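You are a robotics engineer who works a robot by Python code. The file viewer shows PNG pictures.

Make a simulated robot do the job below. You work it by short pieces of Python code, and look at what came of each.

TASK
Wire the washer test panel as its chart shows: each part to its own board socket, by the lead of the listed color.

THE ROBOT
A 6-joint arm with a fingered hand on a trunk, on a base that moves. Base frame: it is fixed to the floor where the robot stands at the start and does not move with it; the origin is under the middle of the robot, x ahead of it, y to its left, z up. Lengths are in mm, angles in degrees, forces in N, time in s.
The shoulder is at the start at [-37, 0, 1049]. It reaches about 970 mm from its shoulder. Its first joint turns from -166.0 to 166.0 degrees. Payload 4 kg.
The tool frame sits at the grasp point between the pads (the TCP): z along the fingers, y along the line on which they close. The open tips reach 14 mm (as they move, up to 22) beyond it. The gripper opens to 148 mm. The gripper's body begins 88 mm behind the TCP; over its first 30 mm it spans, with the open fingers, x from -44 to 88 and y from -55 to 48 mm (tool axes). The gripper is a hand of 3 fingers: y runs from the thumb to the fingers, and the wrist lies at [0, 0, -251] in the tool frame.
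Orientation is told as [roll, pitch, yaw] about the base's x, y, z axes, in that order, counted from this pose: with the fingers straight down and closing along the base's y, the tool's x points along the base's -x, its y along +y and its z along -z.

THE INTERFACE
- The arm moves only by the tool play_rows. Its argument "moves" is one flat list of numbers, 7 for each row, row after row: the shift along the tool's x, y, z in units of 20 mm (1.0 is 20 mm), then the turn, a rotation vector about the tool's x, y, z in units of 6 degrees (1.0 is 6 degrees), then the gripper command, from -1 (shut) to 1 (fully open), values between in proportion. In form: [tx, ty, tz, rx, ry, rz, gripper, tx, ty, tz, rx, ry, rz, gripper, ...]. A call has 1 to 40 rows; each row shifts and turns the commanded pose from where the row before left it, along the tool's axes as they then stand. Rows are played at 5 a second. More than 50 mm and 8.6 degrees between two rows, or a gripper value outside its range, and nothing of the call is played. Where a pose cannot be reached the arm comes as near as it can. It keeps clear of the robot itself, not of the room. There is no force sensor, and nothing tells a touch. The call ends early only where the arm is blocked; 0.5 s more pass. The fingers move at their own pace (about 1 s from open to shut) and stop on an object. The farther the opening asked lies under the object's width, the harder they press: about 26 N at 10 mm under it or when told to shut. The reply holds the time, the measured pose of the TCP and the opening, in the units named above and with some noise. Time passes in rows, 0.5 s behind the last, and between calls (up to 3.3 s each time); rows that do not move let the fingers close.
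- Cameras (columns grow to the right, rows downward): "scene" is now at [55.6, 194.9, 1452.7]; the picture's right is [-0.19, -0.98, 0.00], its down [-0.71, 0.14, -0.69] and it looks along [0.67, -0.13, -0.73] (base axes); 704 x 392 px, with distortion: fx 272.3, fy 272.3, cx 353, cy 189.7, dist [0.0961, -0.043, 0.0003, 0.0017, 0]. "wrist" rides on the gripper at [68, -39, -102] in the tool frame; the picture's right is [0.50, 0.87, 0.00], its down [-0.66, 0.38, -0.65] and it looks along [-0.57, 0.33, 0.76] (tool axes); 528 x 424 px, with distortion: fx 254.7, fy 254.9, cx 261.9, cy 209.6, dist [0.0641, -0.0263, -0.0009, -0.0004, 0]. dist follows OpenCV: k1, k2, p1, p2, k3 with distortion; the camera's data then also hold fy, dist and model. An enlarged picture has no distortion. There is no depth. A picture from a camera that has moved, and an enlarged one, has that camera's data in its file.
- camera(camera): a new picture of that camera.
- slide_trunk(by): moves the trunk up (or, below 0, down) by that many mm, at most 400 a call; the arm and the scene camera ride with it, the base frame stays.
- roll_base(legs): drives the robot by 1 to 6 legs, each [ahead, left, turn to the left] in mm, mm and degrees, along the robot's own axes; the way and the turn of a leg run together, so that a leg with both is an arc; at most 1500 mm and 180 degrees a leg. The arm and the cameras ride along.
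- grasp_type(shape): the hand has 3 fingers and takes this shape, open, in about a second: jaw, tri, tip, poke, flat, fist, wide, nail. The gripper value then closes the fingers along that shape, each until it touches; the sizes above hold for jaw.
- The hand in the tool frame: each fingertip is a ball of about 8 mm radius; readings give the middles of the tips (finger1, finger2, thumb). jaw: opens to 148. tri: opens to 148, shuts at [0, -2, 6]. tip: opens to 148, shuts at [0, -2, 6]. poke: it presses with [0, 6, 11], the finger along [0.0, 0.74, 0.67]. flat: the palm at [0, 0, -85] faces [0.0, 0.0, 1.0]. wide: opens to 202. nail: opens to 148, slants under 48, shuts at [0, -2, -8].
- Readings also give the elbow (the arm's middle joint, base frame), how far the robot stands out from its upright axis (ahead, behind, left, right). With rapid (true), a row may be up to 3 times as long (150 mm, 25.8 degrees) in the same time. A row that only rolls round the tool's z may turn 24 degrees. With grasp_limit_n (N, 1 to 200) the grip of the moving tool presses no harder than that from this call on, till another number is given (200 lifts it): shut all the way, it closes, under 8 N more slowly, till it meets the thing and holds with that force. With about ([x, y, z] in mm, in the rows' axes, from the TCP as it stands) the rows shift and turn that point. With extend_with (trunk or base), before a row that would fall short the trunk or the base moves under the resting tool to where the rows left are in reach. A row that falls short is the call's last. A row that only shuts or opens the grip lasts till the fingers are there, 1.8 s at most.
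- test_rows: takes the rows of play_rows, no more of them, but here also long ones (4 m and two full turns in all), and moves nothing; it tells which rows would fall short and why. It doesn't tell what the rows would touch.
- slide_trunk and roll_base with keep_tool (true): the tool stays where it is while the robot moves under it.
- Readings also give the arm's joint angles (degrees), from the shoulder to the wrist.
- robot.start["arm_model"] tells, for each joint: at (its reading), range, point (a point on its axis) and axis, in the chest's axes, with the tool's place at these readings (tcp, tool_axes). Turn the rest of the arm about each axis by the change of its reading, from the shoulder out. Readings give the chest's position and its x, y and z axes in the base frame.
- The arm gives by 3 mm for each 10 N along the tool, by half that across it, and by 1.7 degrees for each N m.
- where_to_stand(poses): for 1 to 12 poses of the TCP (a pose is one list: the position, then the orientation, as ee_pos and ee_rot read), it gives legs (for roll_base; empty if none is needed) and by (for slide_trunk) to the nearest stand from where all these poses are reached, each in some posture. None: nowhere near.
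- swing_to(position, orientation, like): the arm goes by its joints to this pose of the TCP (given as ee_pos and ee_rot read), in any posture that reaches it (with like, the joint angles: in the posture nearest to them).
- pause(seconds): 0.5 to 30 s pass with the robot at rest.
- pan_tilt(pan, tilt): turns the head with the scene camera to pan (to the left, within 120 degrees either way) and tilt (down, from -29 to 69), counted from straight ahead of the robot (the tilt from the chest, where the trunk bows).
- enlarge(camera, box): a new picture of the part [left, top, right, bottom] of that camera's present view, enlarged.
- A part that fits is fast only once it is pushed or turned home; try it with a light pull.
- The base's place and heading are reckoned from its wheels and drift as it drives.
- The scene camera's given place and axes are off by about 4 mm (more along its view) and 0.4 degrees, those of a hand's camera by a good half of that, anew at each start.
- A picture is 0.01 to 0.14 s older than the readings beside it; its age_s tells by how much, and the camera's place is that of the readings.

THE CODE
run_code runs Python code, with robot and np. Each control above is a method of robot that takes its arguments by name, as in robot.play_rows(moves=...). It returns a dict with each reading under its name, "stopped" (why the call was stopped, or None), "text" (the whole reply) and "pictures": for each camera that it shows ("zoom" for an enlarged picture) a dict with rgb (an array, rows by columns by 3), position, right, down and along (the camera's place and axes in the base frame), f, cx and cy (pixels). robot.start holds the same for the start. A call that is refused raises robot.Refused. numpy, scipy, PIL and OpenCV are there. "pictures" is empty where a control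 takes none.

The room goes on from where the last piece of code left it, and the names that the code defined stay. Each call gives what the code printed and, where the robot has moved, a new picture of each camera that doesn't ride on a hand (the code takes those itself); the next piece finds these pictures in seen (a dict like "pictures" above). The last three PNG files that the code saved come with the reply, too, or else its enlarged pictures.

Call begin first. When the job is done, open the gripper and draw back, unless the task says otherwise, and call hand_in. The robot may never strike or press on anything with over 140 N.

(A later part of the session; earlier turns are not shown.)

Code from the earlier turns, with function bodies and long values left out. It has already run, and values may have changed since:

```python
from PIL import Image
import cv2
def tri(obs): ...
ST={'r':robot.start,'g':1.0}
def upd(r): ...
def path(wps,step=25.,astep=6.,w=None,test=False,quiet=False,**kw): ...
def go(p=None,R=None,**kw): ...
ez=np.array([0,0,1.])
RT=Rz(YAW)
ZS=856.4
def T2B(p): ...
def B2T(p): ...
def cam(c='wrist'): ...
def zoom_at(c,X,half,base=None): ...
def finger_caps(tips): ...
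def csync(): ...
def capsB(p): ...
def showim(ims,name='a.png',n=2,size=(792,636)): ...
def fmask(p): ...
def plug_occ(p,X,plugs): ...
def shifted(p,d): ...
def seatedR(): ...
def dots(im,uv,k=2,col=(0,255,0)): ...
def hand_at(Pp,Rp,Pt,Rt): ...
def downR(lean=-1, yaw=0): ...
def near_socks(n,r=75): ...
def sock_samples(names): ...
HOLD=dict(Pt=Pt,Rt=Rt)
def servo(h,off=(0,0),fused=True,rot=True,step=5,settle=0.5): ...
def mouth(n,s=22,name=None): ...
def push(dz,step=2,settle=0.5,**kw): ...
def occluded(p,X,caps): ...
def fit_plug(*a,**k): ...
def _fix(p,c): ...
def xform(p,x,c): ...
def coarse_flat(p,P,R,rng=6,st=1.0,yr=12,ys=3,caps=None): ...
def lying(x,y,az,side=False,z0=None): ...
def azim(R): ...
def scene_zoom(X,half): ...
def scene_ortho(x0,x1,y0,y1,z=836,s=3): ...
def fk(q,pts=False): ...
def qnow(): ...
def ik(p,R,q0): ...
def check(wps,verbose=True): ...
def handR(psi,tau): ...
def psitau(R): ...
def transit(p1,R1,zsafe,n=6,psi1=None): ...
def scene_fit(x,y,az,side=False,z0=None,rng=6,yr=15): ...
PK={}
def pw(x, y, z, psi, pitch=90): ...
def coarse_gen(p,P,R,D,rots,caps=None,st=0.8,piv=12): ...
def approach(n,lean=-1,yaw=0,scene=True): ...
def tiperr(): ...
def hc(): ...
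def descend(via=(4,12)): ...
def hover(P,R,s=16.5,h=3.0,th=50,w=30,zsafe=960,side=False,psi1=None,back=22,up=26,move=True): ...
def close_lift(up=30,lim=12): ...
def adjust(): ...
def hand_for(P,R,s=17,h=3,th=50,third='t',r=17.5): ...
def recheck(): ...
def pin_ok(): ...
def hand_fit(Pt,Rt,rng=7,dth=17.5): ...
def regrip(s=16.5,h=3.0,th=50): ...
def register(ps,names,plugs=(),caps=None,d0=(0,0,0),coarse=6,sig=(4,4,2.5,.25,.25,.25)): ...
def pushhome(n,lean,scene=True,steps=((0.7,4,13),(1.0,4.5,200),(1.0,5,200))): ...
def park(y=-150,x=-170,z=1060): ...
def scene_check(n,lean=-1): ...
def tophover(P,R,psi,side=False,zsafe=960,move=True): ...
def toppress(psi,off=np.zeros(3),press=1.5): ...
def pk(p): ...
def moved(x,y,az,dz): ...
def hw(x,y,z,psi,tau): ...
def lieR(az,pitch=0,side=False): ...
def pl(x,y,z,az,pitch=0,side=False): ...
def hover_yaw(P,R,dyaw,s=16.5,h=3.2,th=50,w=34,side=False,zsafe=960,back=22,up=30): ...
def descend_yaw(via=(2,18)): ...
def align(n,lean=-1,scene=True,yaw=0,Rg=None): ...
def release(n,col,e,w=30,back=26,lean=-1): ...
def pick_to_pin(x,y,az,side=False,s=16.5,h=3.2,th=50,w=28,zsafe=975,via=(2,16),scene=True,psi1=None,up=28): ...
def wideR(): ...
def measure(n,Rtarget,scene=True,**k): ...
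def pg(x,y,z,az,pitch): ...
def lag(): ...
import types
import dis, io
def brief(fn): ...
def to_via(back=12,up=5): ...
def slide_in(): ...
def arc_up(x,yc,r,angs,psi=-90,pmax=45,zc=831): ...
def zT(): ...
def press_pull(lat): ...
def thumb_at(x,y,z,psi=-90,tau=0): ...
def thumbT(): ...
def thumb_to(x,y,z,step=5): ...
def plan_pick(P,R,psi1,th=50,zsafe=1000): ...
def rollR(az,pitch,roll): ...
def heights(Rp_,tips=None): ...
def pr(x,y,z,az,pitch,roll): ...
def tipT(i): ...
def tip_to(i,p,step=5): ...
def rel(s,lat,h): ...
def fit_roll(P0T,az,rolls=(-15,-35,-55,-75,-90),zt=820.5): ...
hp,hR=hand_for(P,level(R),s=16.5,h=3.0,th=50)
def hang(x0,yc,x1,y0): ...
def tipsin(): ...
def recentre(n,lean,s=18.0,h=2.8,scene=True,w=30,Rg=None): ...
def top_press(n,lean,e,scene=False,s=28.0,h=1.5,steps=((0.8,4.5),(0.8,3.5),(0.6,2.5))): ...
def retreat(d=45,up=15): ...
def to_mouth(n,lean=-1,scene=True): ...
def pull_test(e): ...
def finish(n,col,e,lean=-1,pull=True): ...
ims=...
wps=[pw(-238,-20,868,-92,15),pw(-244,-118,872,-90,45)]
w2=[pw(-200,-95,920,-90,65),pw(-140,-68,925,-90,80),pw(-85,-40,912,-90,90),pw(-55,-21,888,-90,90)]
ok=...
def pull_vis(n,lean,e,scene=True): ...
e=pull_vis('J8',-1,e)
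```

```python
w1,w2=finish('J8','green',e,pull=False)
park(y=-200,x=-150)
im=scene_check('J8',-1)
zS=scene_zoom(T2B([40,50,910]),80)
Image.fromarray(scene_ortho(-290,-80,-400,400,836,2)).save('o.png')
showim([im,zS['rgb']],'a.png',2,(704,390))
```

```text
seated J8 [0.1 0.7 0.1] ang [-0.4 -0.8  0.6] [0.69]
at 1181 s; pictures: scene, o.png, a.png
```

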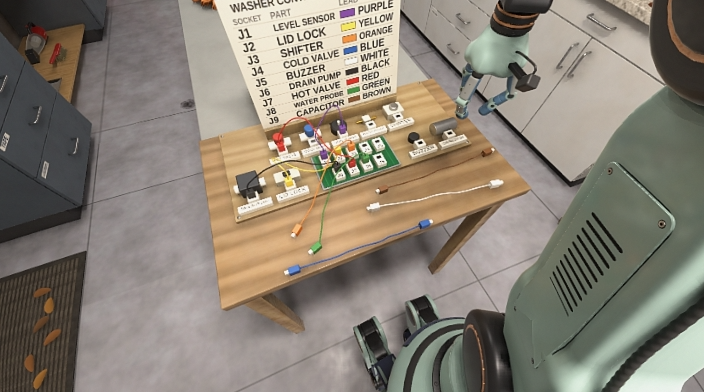

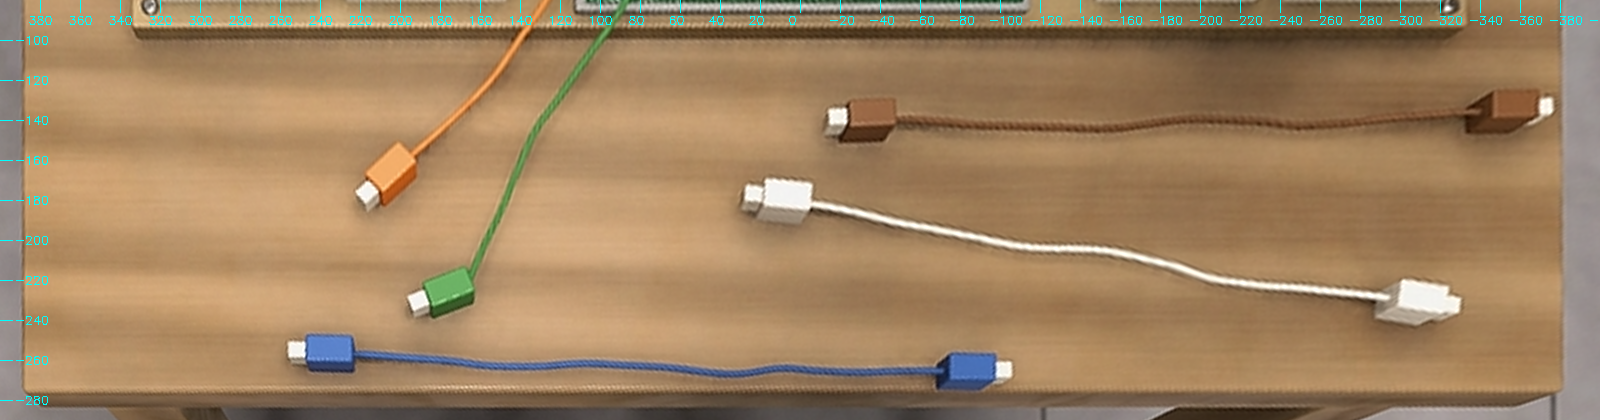

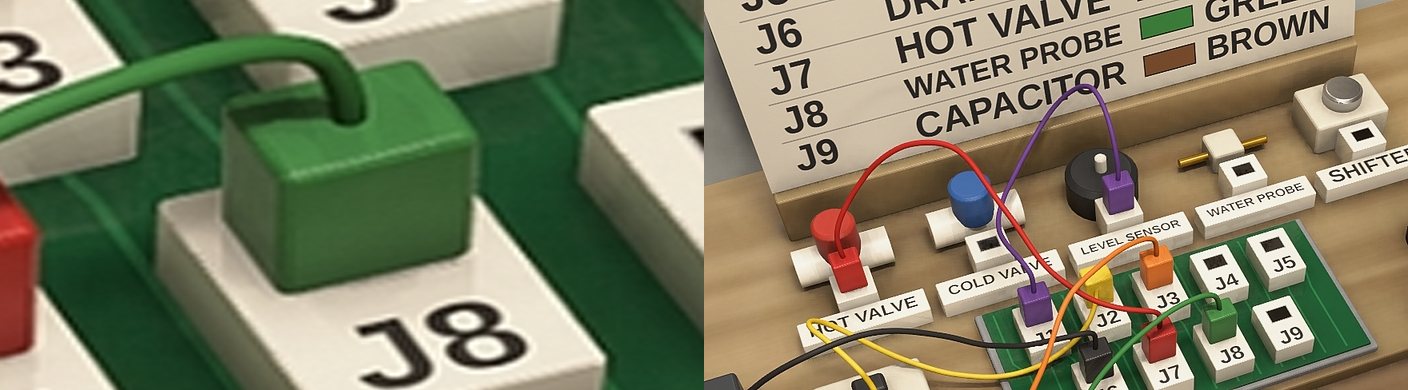

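```python
ok,ims=pick_to_pin(-264,-94,-90,s=17.5,h=2.8,th=50,w=26,zsafe=1040,via=(4,12))
if ok: ims=close_lift(30)
showim(ims[-1:]+[cam('wrist')['rgb']],'a.png',2,(660,530))
```

```text
scene fit [-264.6  -96.9  830.5] -91.3 [0.73]
hover fit [-267.6  -97.   829.5] -91.5 [0.87] [109] vs prior [-3.  -0.1 -0.9] tips [[17.8, 9.6, 6.1], [-18.2, 10.2, 5.7], [0.1, -20.3, 6.2]]
pinch point in plug (a,n,up) [-17.7   0.3   3. ] [0.88] tips [[17.8, 9.6, 6.1], [-18.2, 10.2, 5.7], [0.1, -20.3, 6.2]]
closed 11.5 [[11.7, 4.3, 5.3], [-12.7, 5.6, 4.7], [0.5, -7.9, 3.5]]
in hand [-1.9 -1.6 22. ] theta 53.3 a [-0.  -0.6  0.8] n [-1.  0.  0.] [0.94] [69] 
  tips in plug [[-17.3, -13.4, 4.7], [-17.2, 10.3, 4.8], [-11.5, -2.4, 16.7]]
at 1194 s; pictures: scene, a.png
```

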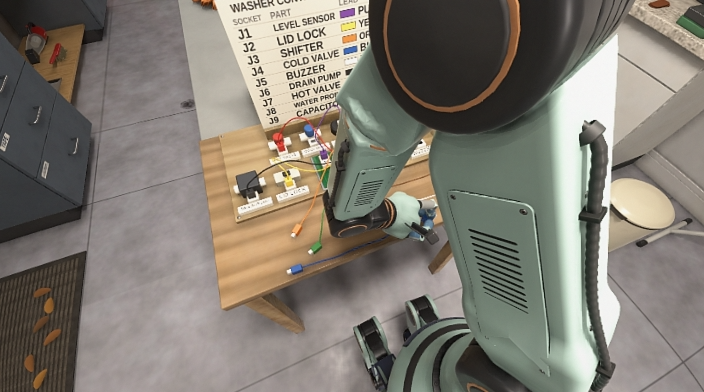

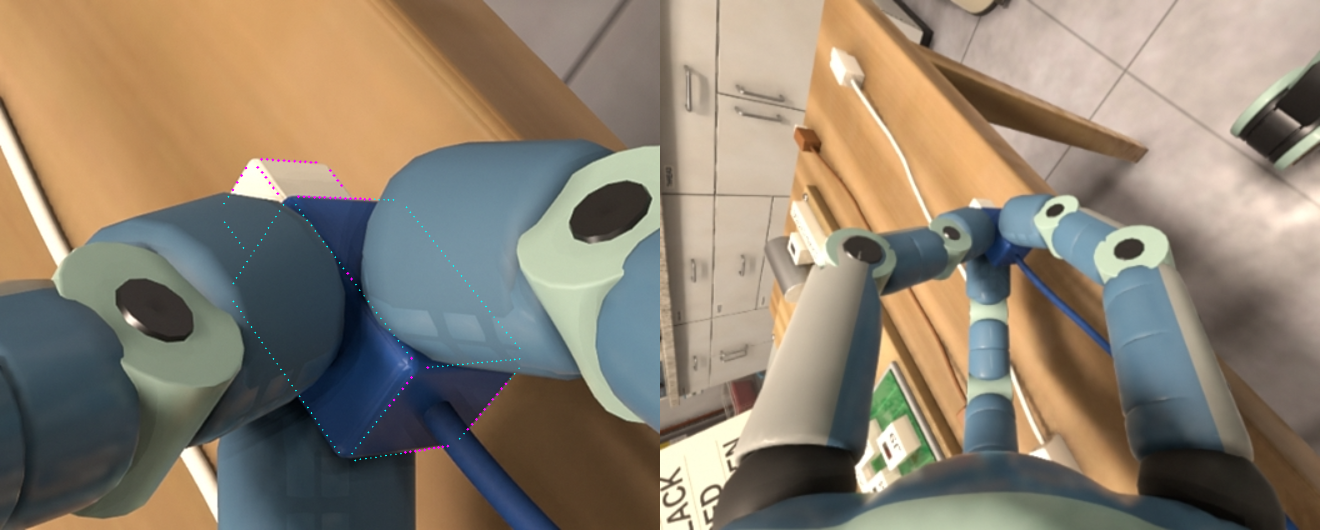

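```python
wps=[pw(-262,-120,868,-90,15),pw(-258,-190,872,-90,45)]
w2=[pw(-200,-160,915,-90,65),pw(-125,-115,925,-90,80),pw(-60,-72,918,-90,90),pw(-15,-50,905,-90,90),pw(0,-40,888,-90,90)]
if check(wps+w2):
    path(wps,step=8,astep=4,quiet=True)
    path(w2,step=9,astep=4.5,quiet=True); upd(robot.pause(seconds=0.5))
    ok=to_mouth('J4')
```

```text
check False min [ -11.   -1.   85.  -61.   29. -137.] max [ 34.  34. 146.  40.  73. -23.] end [  21.   34.   85.   40.   72. -130.]
at 1194 s; pictures: none, as the robot has not moved
```

```python
print(qnow())
wps=[pw(-256,-105,880,-90,25),pw(-254,-188,880,-90,55)]
if not check(wps+w2):
    check(wps[:1]); check(wps)
else:
    path(wps,step=8,astep=4,quiet=True)
    path(w2,step=9,astep=4.5,quiet=True); upd(robot.pause(seconds=0.5))
    ok=to_mouth('J4')
```

```text
[-22.2  17.5 142.7 -61.9  58.1  -9.1]
check True min [ -15.   -3.   85.  -58.   30. -137.] max [ 36.  34. 144.  40.  73. -23.] end [  21.   34.   85.   40.   72. -130.]
in hand [-1.5 -1.3 21.6] theta 54.9 a [ 0.  -0.6  0.8] n [-1. -0.  0.] [0.71] [70] 
  tips in plug [[-17.2, -14.2, 4.0], [-17.1, 10.2, 4.2], [-10.1, -1.6, 16.3]]
wrist: reg [-1.3  1.5  1.7] n348 inl0.96 | plug Pt [-1.7 -1.3 21.7] [0.71] [62] rel [-1.9  0.7 18.9] ang [-1.4 -0.5 -0.5]
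   scene: reg [ 5.3 -2.3 -2. ] n220 inl0.50 | [0.71, 0.61] [62, 75] toward cam 1.15 rel [-2.5 -0.  19.6] ang [ 1.5 -1.2  0.8]
wrist: reg [-2.4  1.2  1.7] n277 inl0.96 | plug Pt [-1.8 -1.  22.1] [0.74] [61] rel [ 1.8  1.5 10.4] ang [-2.6  0.5 -1.3]
   scene: reg [ 5.3 -2.3 -2. ] n201 inl0.49 | [0.73, 0.75] [60, 108] toward cam 1.40 rel [ 1.2  0.5 11.2] ang [-2.   0.5 -1.8]
wrist: reg [-2.   0.2  2.2] n278 inl0.95 | plug Pt [-1.7 -1.  22. ] [0.73] [60] rel [ 0.6  0.7 11.1] ang [0.1 0.5 0.5]
   scene: reg [ 5.2 -2.1 -1.8] n191 inl0.56 | [0.74, 0.77] [57, 101] toward cam 1.23 rel [-0.1  0.  11.9] ang [ 0.4  0.3 -0.2]
aligned [-0.1  0.1  3.1]
align True
wrist: reg [-0.9  0.3  1.5] n257 inl0.88 | plug Pt [-1.9 -0.5 22.2] [0.75] [36] rel [1.1 1.2 7. ] ang [1.1 0.  0.2]
   scene: reg [ 5.3 -2.2 -1.9] n179 inl0.50 | [0.76, 0.71] [37, 89] toward cam 1.97 rel [ 0.1 -0.2  8. ] ang [ 0.9 -0.1 -0. ]
   hand-cmd [ 0.1 -0.   0.2] tips [[12.3, 5.4, 4.9], [-12.1, 5.0, 5.4], [-0.2, -9.5, 3.3]]
   tips in plug [[-17.5, -14.4, 5.0], [-17.1, 10.0, 5.0], [-10.5, -1.8, 18.1]]
tip [ 0.2 -0.  -0.8]
at 1212 s; pictures: scene, a.png, m.png
```

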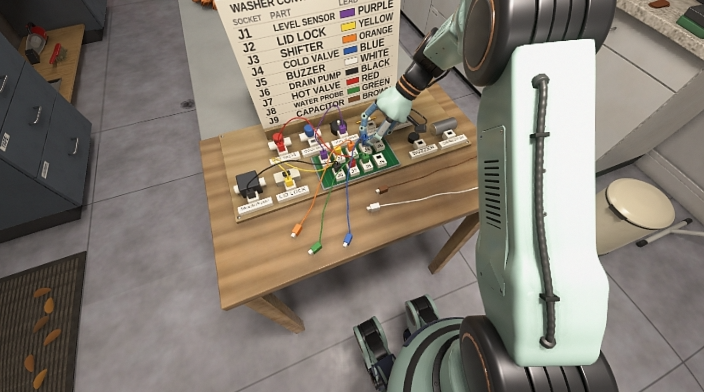

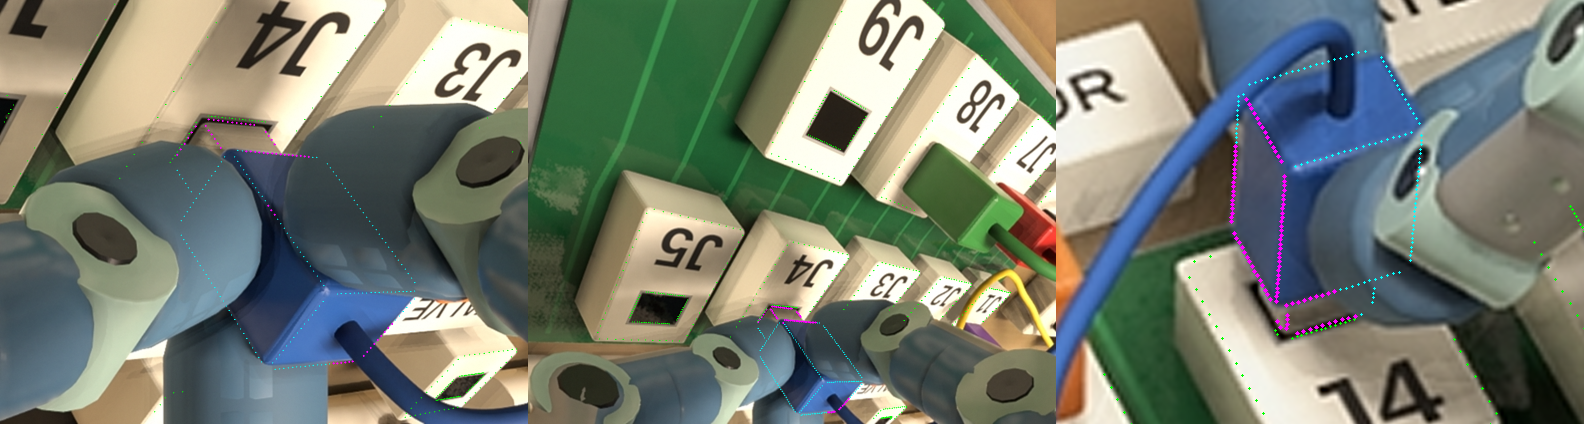

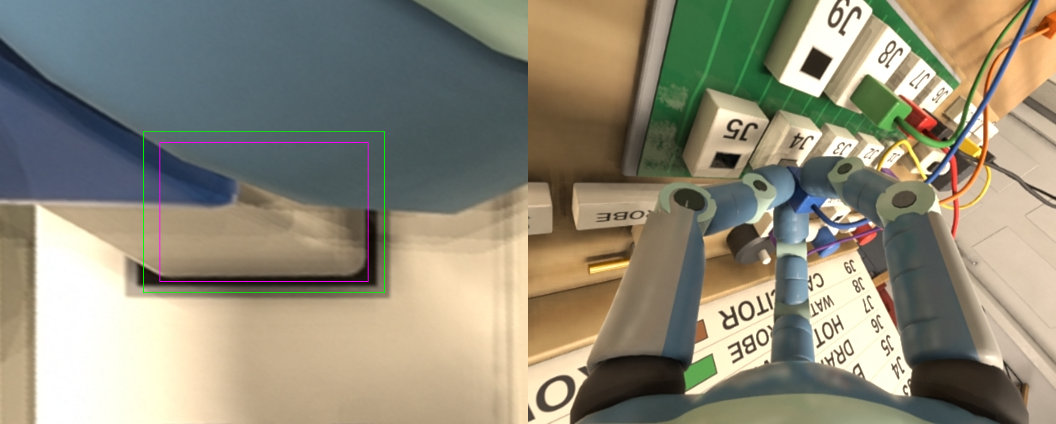

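```python
def home(n,lean=-1,scene=True):
    ST['g']=-1.0
    e=pushhome(n,lean,scene=scene,steps=((1.1,4.8,13),(1.5,4.5,200),(1.8,4.5,200))); q=tipsin()
    if HOLD['last']['P'][2]-ZS>0.45 and e[2]<6.5: e=pushhome(n,lean,scene=scene,steps=((1.5,2.5,200),))
    return e
e=home('J4')
if HOLD['last']['P'][2]-ZS<0.6:
    print('--pull'); e=pull_vis('J4',-1,e)
```

```text
wrist: reg [-0.9  0.6  2.7] n253 inl0.89 | plug Pt [-2.   0.1 22.1] [0.79] [28] rel [1.5 2.  4.8] ang [ 2.  -0.6 -0. ]
   scene: reg [ 5.2 -2.2 -1.8] n163 inl0.58 | [0.81, 0.57] [31, 72] toward cam 2.28 rel [0.4 0.4 6. ] ang [ 2.4 -1.1 -0.2]
   hand-cmd [ 0.4 -0.7  2.4] tips [[12.3, 5.4, 4.9], [-12.1, 5.0, 5.4], [0.3, -8.2, 3.1]]
wrist: reg [-1.9  1.2  1.4] n226 inl0.95 | plug Pt [-1.5  1.6 23. ] [0.47] [36] rel [0.5 3.8 1.9] ang [ 0.4 -1.9 -0.1]
   scene: reg [ 5.2 -2.1 -1.9] n144 inl0.66 | [0.5, 0.43] [34, 82] toward cam 3.70 rel [-1.3  1.1  3.7] ang [ 1.7 -2.3  1.3]
   hand-cmd [-0.1 -2.2  3.8] tips [[12.4, 5.0, 3.4], [-10.4, 5.0, 3.9], [0.4, -6.2, 1.9]]
wrist: reg [-0.9  1.   2.2] n198 inl0.99 | plug Pt [-1.8  0.7 21.8] [0.87] [15] rel [ 1.   2.9 -1.2] ang [ 2.3 -0.4  0.1]
   scene: reg [ 5.3 -2.3 -2. ] n131 inl0.71 | [0.77, 0.61] [22, 70] toward cam 2.96 rel [-0.2  0.6  0.3] ang [ 0.2 -0.  -0. ]
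   hand-cmd [ 0.1 -3.4  4.7] tips [[12.4, 5.0, 3.4], [-10.4, 5.0, 3.9], [0.6, -5.5, 2.7]]
   tips in plug [[-17.7, -14.2, 6.5], [-17.3, 8.6, 6.2], [-12.6, -2.4, 15.6]]
--pull
wrist: reg [-1.3  1.4  1.9] n206 inl0.99 | plug Pt [-2.  -0.4 21.1] [0.27] [30] rel [ 1.2  1.5 -0.2] ang [6.3 0.4 0.1]
   scene: reg [ 5.2 -2.3 -2. ] n143 inl0.66 | [0.75, 0.72] [20, 71] toward cam 1.32 rel [0.  0.6 0.1] ang [ 0.7 -0.   0.3]
   hand-cmd [ 0.1 -0.1 -2.3] tips [[12.0, 4.6, 4.2], [-11.2, 5.0, 3.4], [0.6, -5.5, 2.7]]
wrist: reg [-1.4  1.3  2.3] n211 inl0.98 | plug Pt [-2.  -0.  20.6] [0.71] [17] rel [ 1.1  1.8 -0.5] ang [ 4.8 -0.5  0.7]
   scene: reg [ 5.2 -2.3 -2. ] n130 inl0.71 | [0.46, 0.64] [24, 76] toward cam 1.67 rel [-0.1  0.7 -0. ] ang [ 0.4  1.4 -0.3]
   hand-cmd [-0.  -3.2  4.9] tips [[11.4, 4.3, 4.5], [-11.2, 5.0, 3.4], [0.6, -5.5, 2.7]]
at 1220 s; pictures: scene, a.png
```

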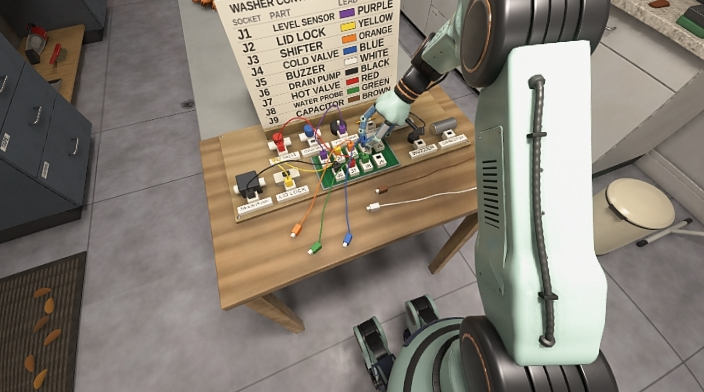

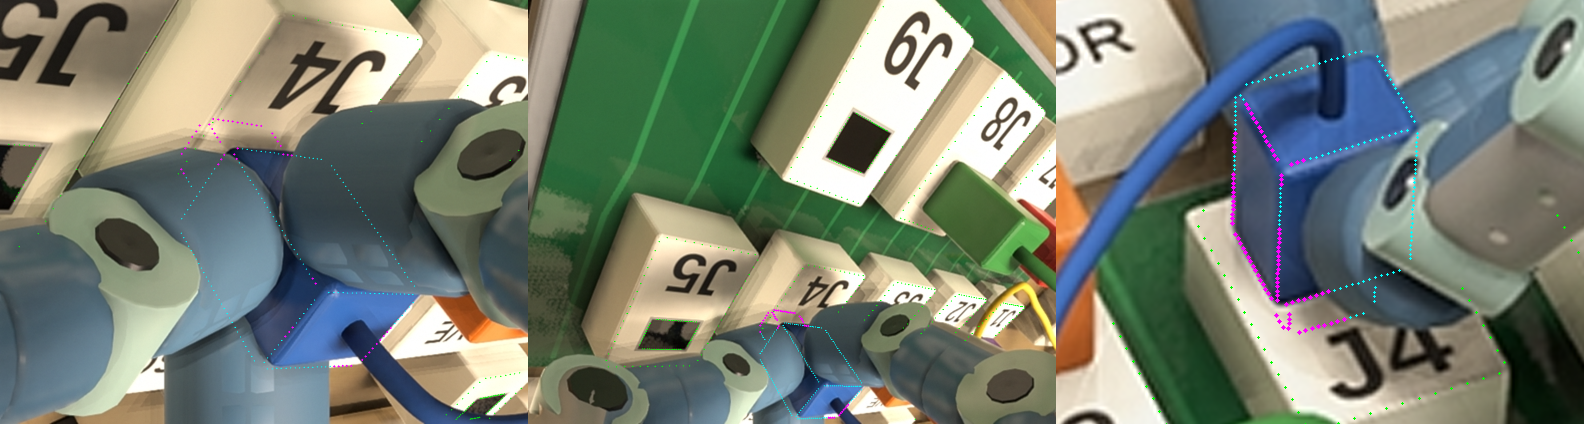

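```python
w1,w2=finish('J4','blue',e,pull=False)
csync()
wps=[hw(-20,-80,1030,-90,35),hw(10,-20,1060,-90,35)]
if check(wps):
    path(wps,step=20,quiet=True); upd(robot.pause(seconds=0.6))
    vA=cam('wrist'); zA=zoom_at('wrist',T2B([50,60,910]),150)
park(y=-200,x=-150)
im=scene_check('J4',-1)
zS=scene_zoom(T2B([40,55,915]),85)
showim([zA['rgb'],zS['rgb'],im],'a.png',2,(704,480))
print(brief(fmask))
```

```text
check True min [  18.   24.   75.   36.   81. -127.] max [  25.   28.   80.   36.   85. -116.] end [  18.   24.   75.   36.   85. -116.]
seated J4 [-0.2  0.6 -0.1] ang [ 0.2 -1.1  0.4] [0.82]
'fm' p <contains_> <extended_> <pop_jump_> cv2 cvtColor cv2 GaussianBlur p 'rgb' [] (0, 0) 1.2 () cv2 COLOR_RGB2HSV () astype int () =>h; h (Ellipsis, 0) [] 95 <compare_o> h (Ellipsis, 0) [] 109 <compare_o> & h (Ellipsis, 1) [] 55 <compare_o> & h (Ellipsis, 1) [] 165 <compare_o> & h (Ellipsis, 2) [] 22 <compare_o> & astype np uint8 () =>m; cv2 morphologyEx m cv2 MORPH_OPEN np ones (5, 5) np uint8 () () =>m; cv2 morphologyEx m cv2 MORPH_CLOSE np ones (9, 9) np uint8 () () =>m; cv2 dilate m np ones (9, 9) np uint8 () () p 'fm' =>; p 'fm' [] <return_va>
at 1232 s; pictures: scene, a.png
```

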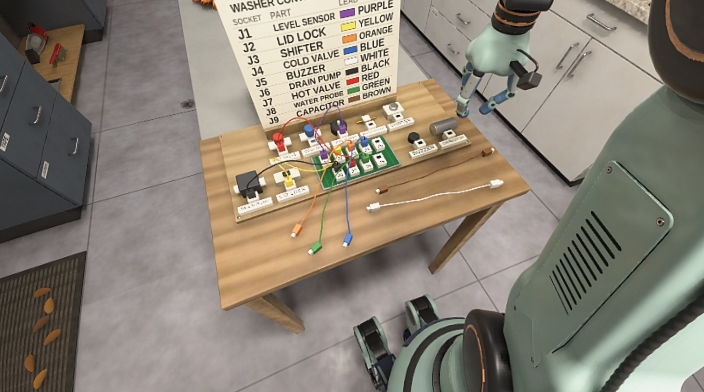

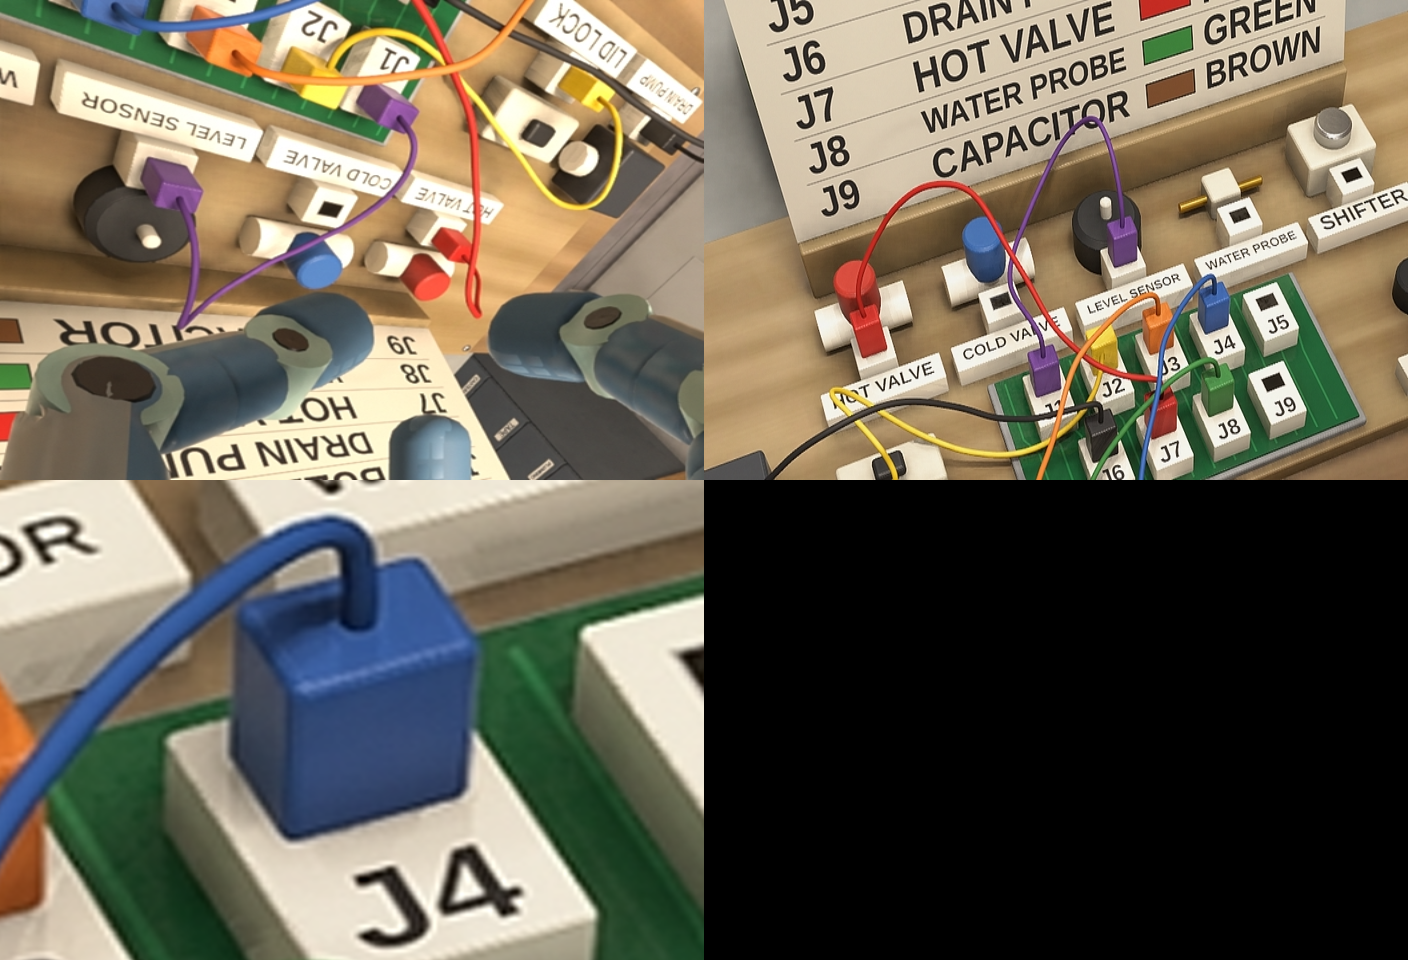

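```python
def dense(pl_,n=8):
    pl_=np.array(pl_,float); return np.vstack([np.linspace(pl_[i],pl_[i+1],n,endpoint=False) for i in range(len(pl_)-1)]+[pl_[-1:]])
def cord3d(pA,lA,pB,lB):
    A=dense(lA); out=[]; j0=0
    for uv in np.array(lB,float):
        c=[]
        for j,a_ in enumerate(A):
            X,e=tri([(pA,a_),(pB,uv)]); c.append((e[0],j,X))
        loc=[c[j] for j in range(len(c)) if (j==0 or c[j][0]<=c[j-1][0]) and (j==len(c)-1 or c[j][0]<=c[j+1][0]) and c[j][0]<4 and j>=j0-2]
        if not loc: continue
        b=min(loc,key=lambda t:t[1]); j0=b[1]; out.append(B2T(b[2]).round(0).tolist()+[round(float(b[0]),1)])
    return out
sa=np.array([1.333,1.129]); sb=np.array([1,1.231]); ob=np.array([704,0])
pu=cord3d(zA,np.array([(399,122),(412,145),(408,175),(385,203),(340,232),(290,256),(240,280),(205,305),(185,325),(188,310),(195,280),(195,240),(183,203)])/sa,zS,(np.array([(1044,353),(1038,325),(1020,300),(1010,275),(1016,240),(1032,195),(1055,145),(1075,123),(1092,119),(1108,140),(1117,180),(1123,222)])-ob)/sb)
rd=cord3d(zA,np.array([(432,15),(455,70),(470,130),(477,200),(475,260),(468,295),(476,316),(482,300),(467,258)])/sa,zS,(np.array([(1160,380),(1120,376),(1085,360),(1050,325),(1020,270),(995,220),(965,190),(935,184),(900,200),(872,240),(861,280),(864,315)])-ob)/sb)
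print(pu); print(rd)
print('blue cap',B2T(tri([(zA,np.array([319,265])/sa),(zS,(np.array([982,234])-ob)/sb)])[0]))
```

```text
[[2.0, 78.0, 881.0, 0.9], [6.0, 78.0, 897.0, 0.1], [25.0, 84.0, 899.0, 0.0], [50.0, 83.0, 891.0, 0.3], [84.0, 70.0, 881.0, 0.2], [122.0, 47.0, 871.0, 0.3], [138.0, 23.0, 887.0, 0.1], [128.0, 10.0, 906.0, 0.6], [112.0, 3.0, 920.0, 0.2], [94.0, -1.0, 920.0, 0.2], [77.0, -1.0, 906.0, 0.3], [68.0, -1.0, 884.0, 0.8]]
[[-47.0, 45.0, 905.0, 2.9], [-35.0, 61.0, 909.0, 0.0], [-18.0, 76.0, 922.0, 0.0], [5.0, 85.0, 940.0, 0.9], [27.0, 92.0, 955.0, 0.4], [50.0, 103.0, 959.0, 0.0], [62.0, 118.0, 958.0, 0.3], [73.0, 139.0, 944.0, 0.3], [74.0, 161.0, 925.0, 0.8], [74.0, 174.0, 902.0, 0.7], [69.0, 178.0, 882.0, 1.3]]
blue cap [101.1  88.1 874. ]
at 1232 s; pictures: none, as the robot has not moved
```

```python
Image.fromarray(scene_ortho(-290,-80,-100,300,836,2)).save('o.png')
P,R,im=scene_fit(-238,100,148,rng=12,yr=24)
wps,hp,hR=plan_pick(P,R,None,th=56,zsafe=1050); print(psitau(hR)); check(wps)
Image.fromarray(im).resize((528,300)).save('a.png')
```

```text
scene fit [-240.7  108.5  830.5] 134.8 [0.69]
Traceback (most recent call last):
  File "code222", line 3, in <module>
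    wps,hp,hR=plan_pick(P,R,None,th=56,zsafe=1050); print(psitau(hR)); check(wps)
              ~~~~~~~~~^^^^^^^^^^^^^^^^^^^^^^^^^^^
  File "code140", line 3, in plan_pick
    Rl=level(R); hp,hR=hand_for(P,Rl,s=16.5,h=3.0,th=th)
                       ~~~~~~~~^^^^^^^^^^^^^^^^^^^^^^^^^
  File "code63", line 4, in hand_for
    a,n,u=R.T; t=np.radians(th); z=a*np.sin(t)-u*np.cos(t); e3=a*np.cos(t)+u*np.sin(t); et=rd[third]/np.linalg.norm(rd[third])
                                                                                           ~~^^^^^^^
TypeError: list indices must be integers or slices, not str
at 1232 s; pictures: o.png
```

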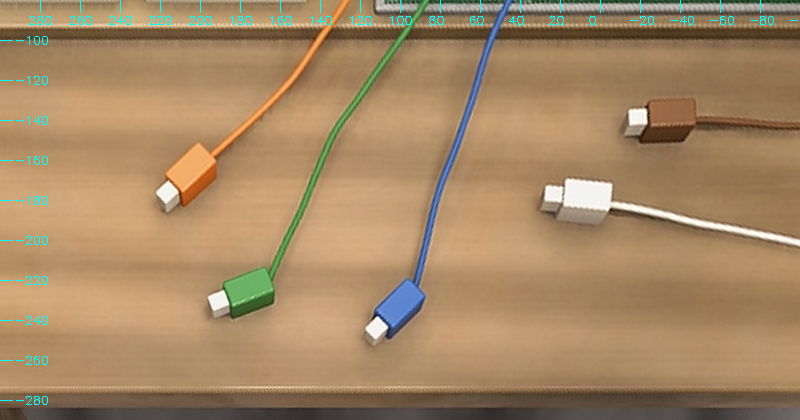

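```python
print(brief(hand_for))
used=set()
def gl(code):
    for i in dis.get_instructions(code):
        if i.opname=='LOAD_GLOBAL': used.add(i.argval)
    for c in code.co_consts:
        if hasattr(c,'co_code'): gl(c)
for k,v in list(globals().items()):
    if isinstance(v,types.FunctionType) and v.__code__.co_filename.startswith('code'): gl(v.__code__)
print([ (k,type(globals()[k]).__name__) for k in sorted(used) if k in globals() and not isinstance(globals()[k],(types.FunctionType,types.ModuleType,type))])
```

```text
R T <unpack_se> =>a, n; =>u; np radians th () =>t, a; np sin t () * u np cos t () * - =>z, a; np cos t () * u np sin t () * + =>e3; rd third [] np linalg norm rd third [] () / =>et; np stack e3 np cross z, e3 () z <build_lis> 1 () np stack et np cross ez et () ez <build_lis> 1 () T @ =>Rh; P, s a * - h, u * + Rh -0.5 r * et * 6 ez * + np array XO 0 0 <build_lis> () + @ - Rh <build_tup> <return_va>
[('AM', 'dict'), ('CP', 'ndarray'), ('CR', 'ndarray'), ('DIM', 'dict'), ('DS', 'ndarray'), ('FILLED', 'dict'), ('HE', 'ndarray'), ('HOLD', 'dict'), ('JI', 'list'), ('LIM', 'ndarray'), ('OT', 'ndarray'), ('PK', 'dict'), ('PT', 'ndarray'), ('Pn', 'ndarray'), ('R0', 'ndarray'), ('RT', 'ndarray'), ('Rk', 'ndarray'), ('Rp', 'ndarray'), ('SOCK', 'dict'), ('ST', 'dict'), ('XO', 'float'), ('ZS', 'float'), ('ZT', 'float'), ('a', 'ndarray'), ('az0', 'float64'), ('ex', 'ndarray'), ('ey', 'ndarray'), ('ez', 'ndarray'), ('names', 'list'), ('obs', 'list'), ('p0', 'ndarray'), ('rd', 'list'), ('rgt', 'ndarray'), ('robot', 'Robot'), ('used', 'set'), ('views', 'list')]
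at 1232 s; pictures: none, as the robot has not moved
```

```python
rd={'t':np.array([0,-1.,0]),'1':np.array([0.866,0.5,0]),'2':np.array([-0.866,0.5,0])}
print(hand_for(*lying(-200,-25,90),16.5,3.2,50)[0], '(was 484.2 144.2 844.4)')
for k,v in list(globals().items()):
    if isinstance(v,types.FunctionType) and v.__code__.co_filename.startswith('code'):
        u_=[i.argval for i in dis.get_instructions(v) if i.opname=='LOAD_GLOBAL' and i.argval in('p0','Pn','Rp','PT','a','rgt')]
        if u_: print(k,set(u_))
wps,hp,hR=plan_pick(P,R,None,th=56,zsafe=1050); print(psitau(hR)); check(wps)
carry=[pw(-236,104,900,135,25),pw(-205,60,985,150,60),pw(-150,-60,1060,200,62),pw(-60,-130,1090,250,70),pw(10,-90,1110,270,80),pw(50,10,1090,270,90),pw(66,75,990,270,90),pw(68,106,915,270,90),pw(68,106,872,270,90),pw(68,88.6,860,270,90)]
check(wps+carry)
```

```text
[484.2 144.2 844.4] (was 484.2 144.2 844.4)
pk {'Rp'}
moved {'p0', 'Pn'}
rel {'rgt', 'PT', 'a'}
(np.float64(-225.17429454307023), np.float64(-56.00000000000001))
check True min [  6.   1.  95.  -7.  68. -82.] max [ 30.  35. 111.  34. 102.  28.] end [  6.  35. 111.  34.  76.  14.]
check True min [ -13.  -10.   59.   -7.   55. -114.] max [ 30.  39. 124.  36. 102.  45.] end [   5.   39.   76.   36.   62. -114.]
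at 1232 s; pictures: none, as the robot has not moved
```

```python
ims=hover(P,R,s=18.5,h=2.8,th=56,w=26,zsafe=1050,up=28)
ims=descend(via=(4,12))
if not pin_ok(): ims=adjust()
print(lag().round(1))
showim(ims+[cam('wrist')['rgb']],'a.png',2,(660,530))
```

```text
Traceback (most recent call last):
  File "code225", line 1, in <module>
    ims=hover(P,R,s=18.5,h=2.8,th=56,w=26,zsafe=1050,up=28)
  File "code59", line 10, in hover
    zz=zoom_at('wrist',P-R[:,0]*8,66,b); caps=capsB(zz); ST['sock']=None; best=None
                                              ~~~~~^^^^
  File "code22", line 9, in capsB
    return [(p['tp']+p['tR']@a,p['tp']+p['tR']@b,r) for a,b,r in finger_caps(ST['r']['fingertips'])]
                                                                 ~~~~~~~~~~~^^^^^^^^^^^^^^^^^^^^^^^
  File "code20", line 44, in finger_caps
    t=np.array(t,float); e=rd[f]; r=t@e
                           ~~^^^
KeyError: 'f1'
at 1240 s; pictures: scene, 2449_zoom.png
```

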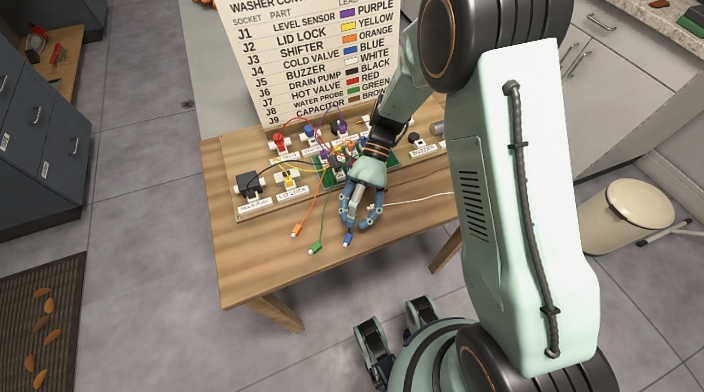

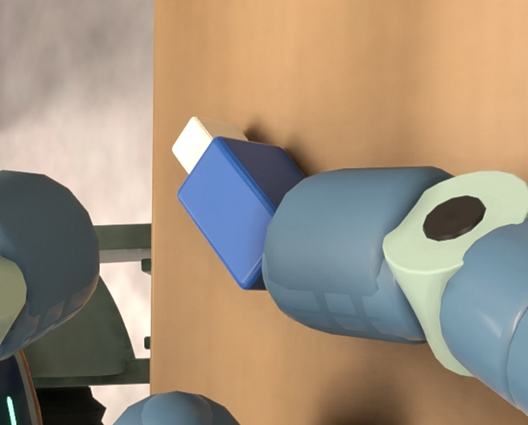

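```python
rd['f1']=rd['1']; rd['f2']=rd['2']
print(finger_caps(np.array([[14,7,6],[-14,7,6],[0,-16,6.]]))[1])
zz=zoom_at('wrist',P-R[:,0]*8,66)
h_=cv2.cvtColor(cv2.GaussianBlur(zz['rgb'],(0,0),1.2),cv2.COLOR_RGB2HSV)
print('plug',[h_[v,u].tolist() for u,v in ((220,200),(270,170),(245,250))],'finger',[h_[v,u].tolist() for u,v in ((340,230),(330,310),(400,180),(50,250),(480,280),(170,410))])
z_=HOLD['last']['z']; h_=cv2.cvtColor(cv2.GaussianBlur(z_['rgb'],(0,0),1.2),cv2.COLOR_RGB2HSV)
print('plug',[h_[v,u].tolist() for u,v in ((255,160),(300,340),(345,305),(270,320))],'finger',[h_[v,u].tolist() for u,v in ((240,220),(330,200),(350,260),(240,390),(290,230),(200,170))])
```

```text
(array([ 25.7,  14.8, -10. ]), array([ 40.3,  23.3, -39.5]), 9.0)
plug [[109, 126, 210], [118, 57, 85], [109, 120, 200]] finger [[100, 62, 168], [101, 77, 126], [102, 68, 136], [98, 39, 78], [101, 68, 179], [102, 71, 130]]
plug [[109, 138, 87], [109, 145, 193], [108, 166, 200], [112, 101, 109]] finger [[101, 75, 143], [96, 55, 69], [102, 70, 110], [101, 74, 156], [103, 123, 52], [95, 52, 89]]
at 1240 s; pictures: 2452_zoom.png
```

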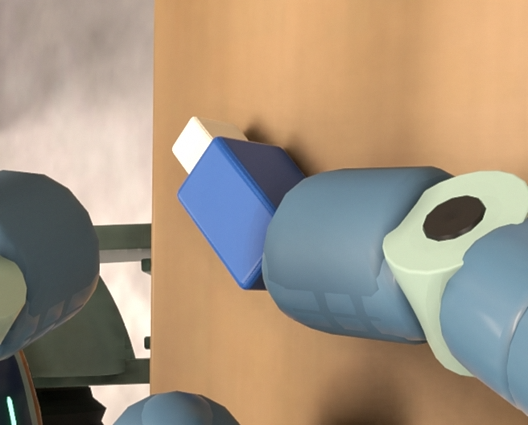

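```python
def fmask(p):
    if 'fm' not in p:
        h=cv2.cvtColor(cv2.GaussianBlur(p['rgb'],(0,0),1.2),cv2.COLOR_RGB2HSV).astype(int)
        m=((h[...,0]>=94)&(h[...,0]<=HMAX)&(h[...,1]>=50)&(h[...,1]<=165)&(h[...,2]>22)).astype(np.uint8)
        m=cv2.morphologyEx(m,cv2.MORPH_OPEN,np.ones((5,5),np.uint8)); m=cv2.morphologyEx(m,cv2.MORPH_CLOSE,np.ones((9,9),np.uint8))
        p['fm']=cv2.dilate(m,np.ones((9,9),np.uint8))
    return p['fm']
HMAX=105
ims=hover(P,R,s=18.5,h=2.8,th=56,w=26,move=False)
if PK['ok']:
    ims=descend(via=(4,12))
    if not pin_ok(): ims=adjust()
print(lag().round(1))
showim(ims[-1:]+[cam('wrist')['rgb']],'a.png',2,(660,530))
```

```text
hover fit [-246.2  110.7  827.5] 134.0 [0.94] [140] vs prior [-5.4  2.2 -3. ] tips [[18.2, 11.8, 5.5], [-18.0, 10.2, 6.0], [0.0, -21.3, 5.7]]
pinch point in plug (a,n,up) [-19.3   0.2   2.6] [0.73] tips [[18.2, 11.8, 5.5], [-18.0, 10.2, 6.0], [0.0, -21.3, 5.7]]
[ 1.4 -1.7 -0.1]
at 1243 s; pictures: scene, a.png
```

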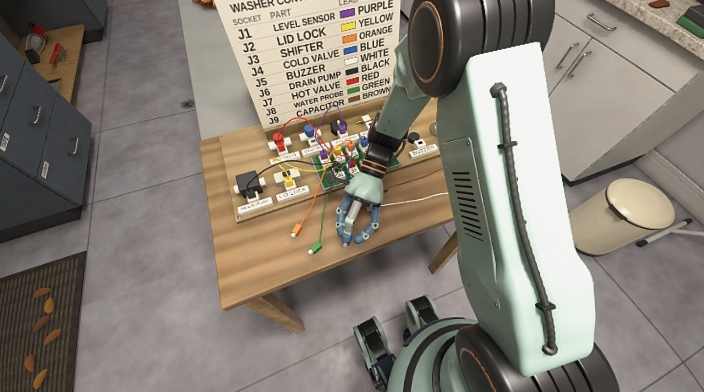

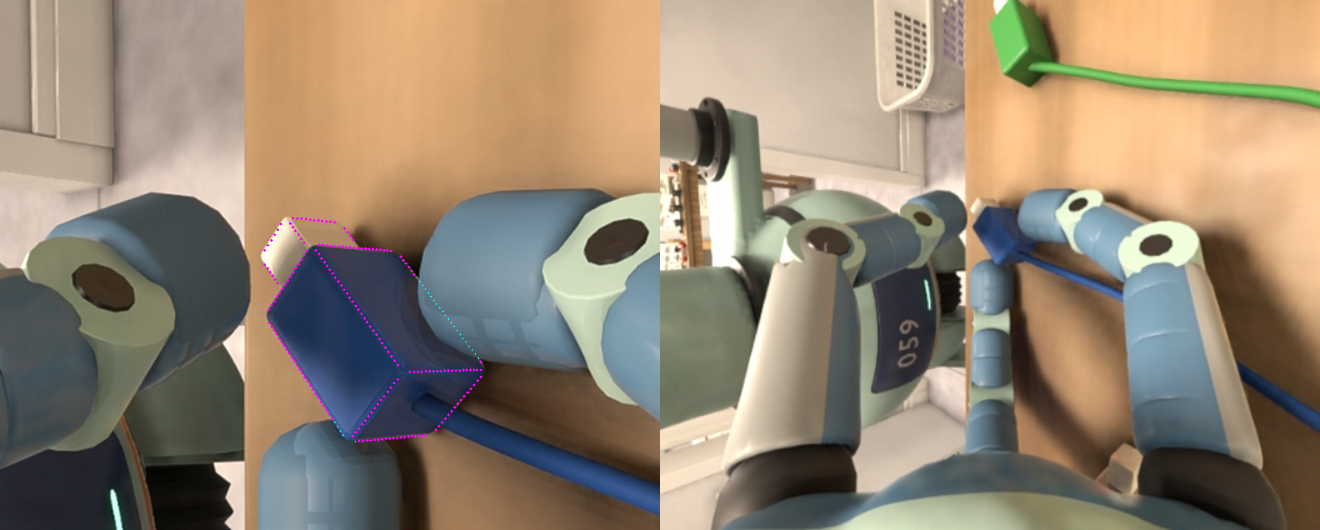

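```python
ims=close_lift(25)
carry=[pw(-236,104,900,135,25),pw(-205,60,985,150,60),pw(-150,-60,1060,200,62),pw(-60,-130,1090,250,70),pw(10,-90,1110,270,80),pw(50,10,1090,270,90),pw(66,60,1010,270,90)]
if check(carry):
    path(carry,step=16,astep=6,quiet=True); upd(robot.pause(seconds=0.6))
    showim([cam('wrist')['rgb'],scene_zoom(T2B([30,30,950]),110)['rgb']],'a.png',2,(704,480))
```

```text
closed 17.5 [[12.7, 4.2, 3.6], [-11.4, 3.7, 5.0], [-0.4, -9.3, 1.1]]
in hand [-1.4 -2.5 22.1] theta 58.8 a [ 0.  -0.5  0.9] n [-1.  0.  0.] [0.78] [116] 
  tips in plug [[-19.2, -14.2, 3.7], [-17.8, 9.9, 3.7], [-14.4, -1.2, 16.7]]
check True min [ -13.  -10.   59.   -4.   55. -109.] max [ 24.  30. 124.  33.  94.  46.] end [   8.   30.   67.   33.   79. -105.]
at 1259 s; pictures: scene, a.png
```

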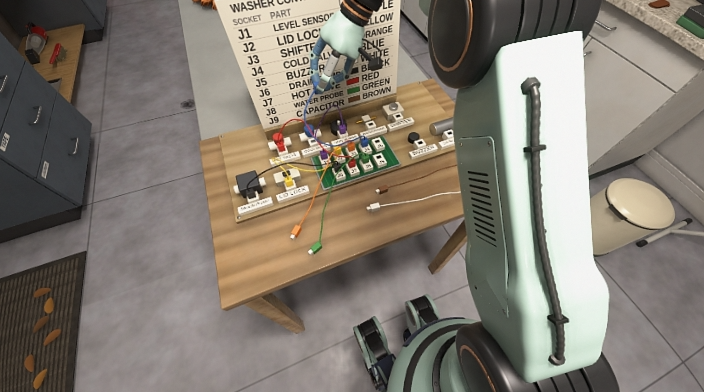

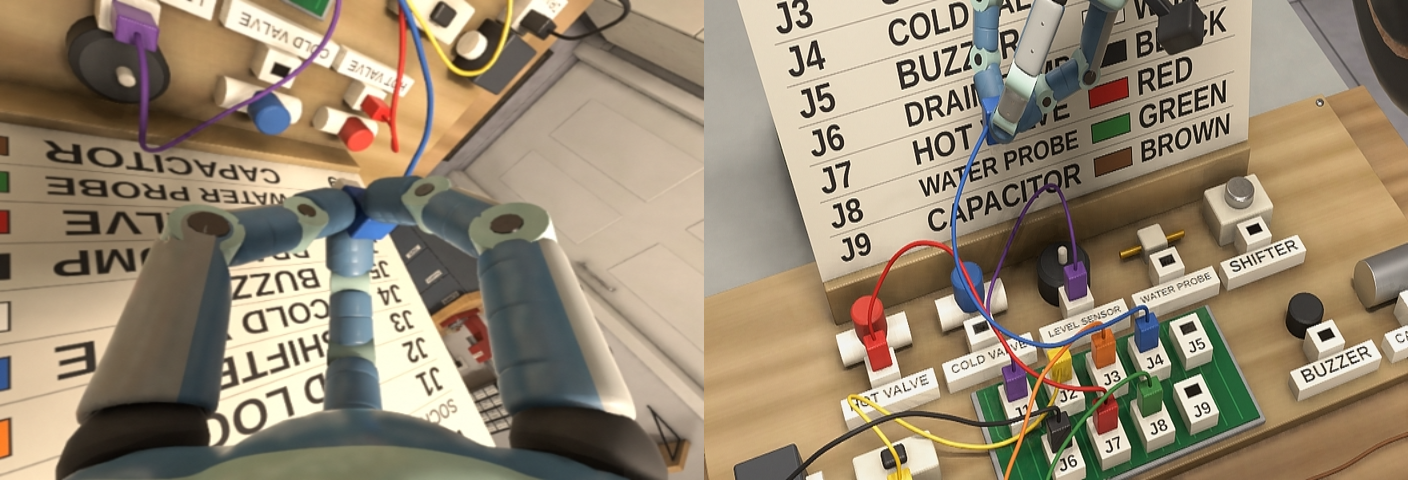

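```python
path([pw(68,80,950,270,90),pw(68,98,915,270,90)],step=10,quiet=True); upd(robot.pause(seconds=0.6))
showim([cam('wrist')['rgb'],scene_zoom(T2B([45,80,915]),75)['rgb']],'a.png',2,(792,560))
```

```text
at 1262 s; pictures: scene, a.png
```

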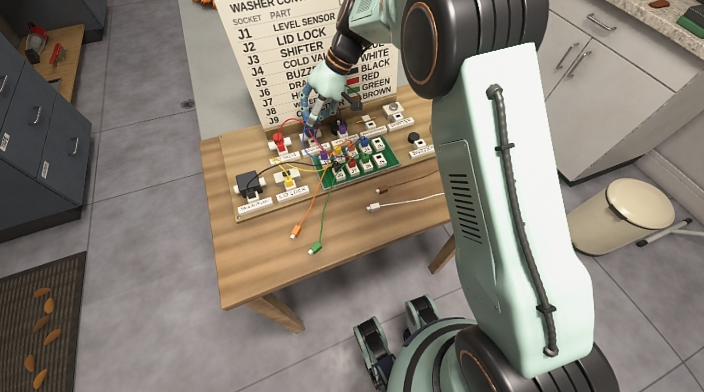

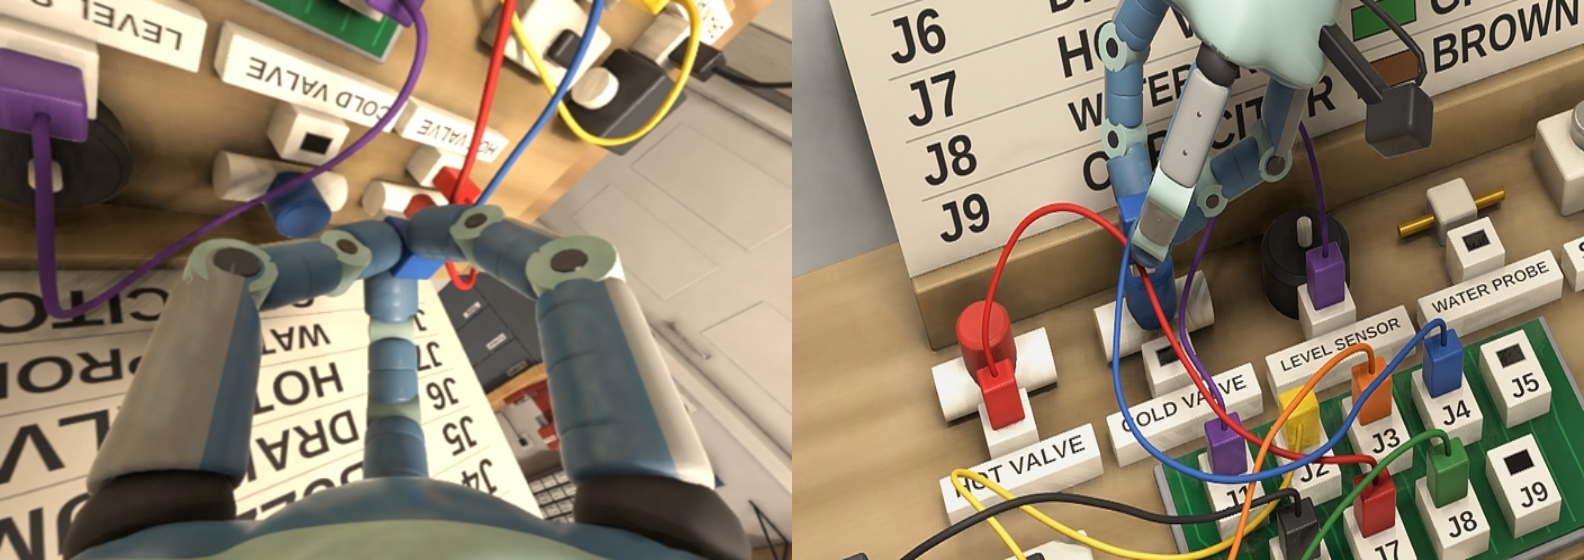

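```python
path([pw(68,106,900,270,90),pw(67,106,876,270,90)],step=6,quiet=True); upd(robot.pause(seconds=0.5)); print(lag().round(1))
wA=cam('wrist'); sA=scene_zoom(T2B([60,90,880]),45)
path([pw(67,90,874,270,90)],step=4,quiet=True); upd(robot.pause(seconds=0.5)); print(lag().round(1))
showim([wA['rgb'],sA['rgb'],cam('wrist')['rgb'],scene_zoom(T2B([60,90,880]),45)['rgb']],'a.png',2,(704,480))
```

```text
[ 1.6 -2.7  4.2]
[ 0.9 -2.9  3.5]
at 1266 s; pictures: scene, a.png
```

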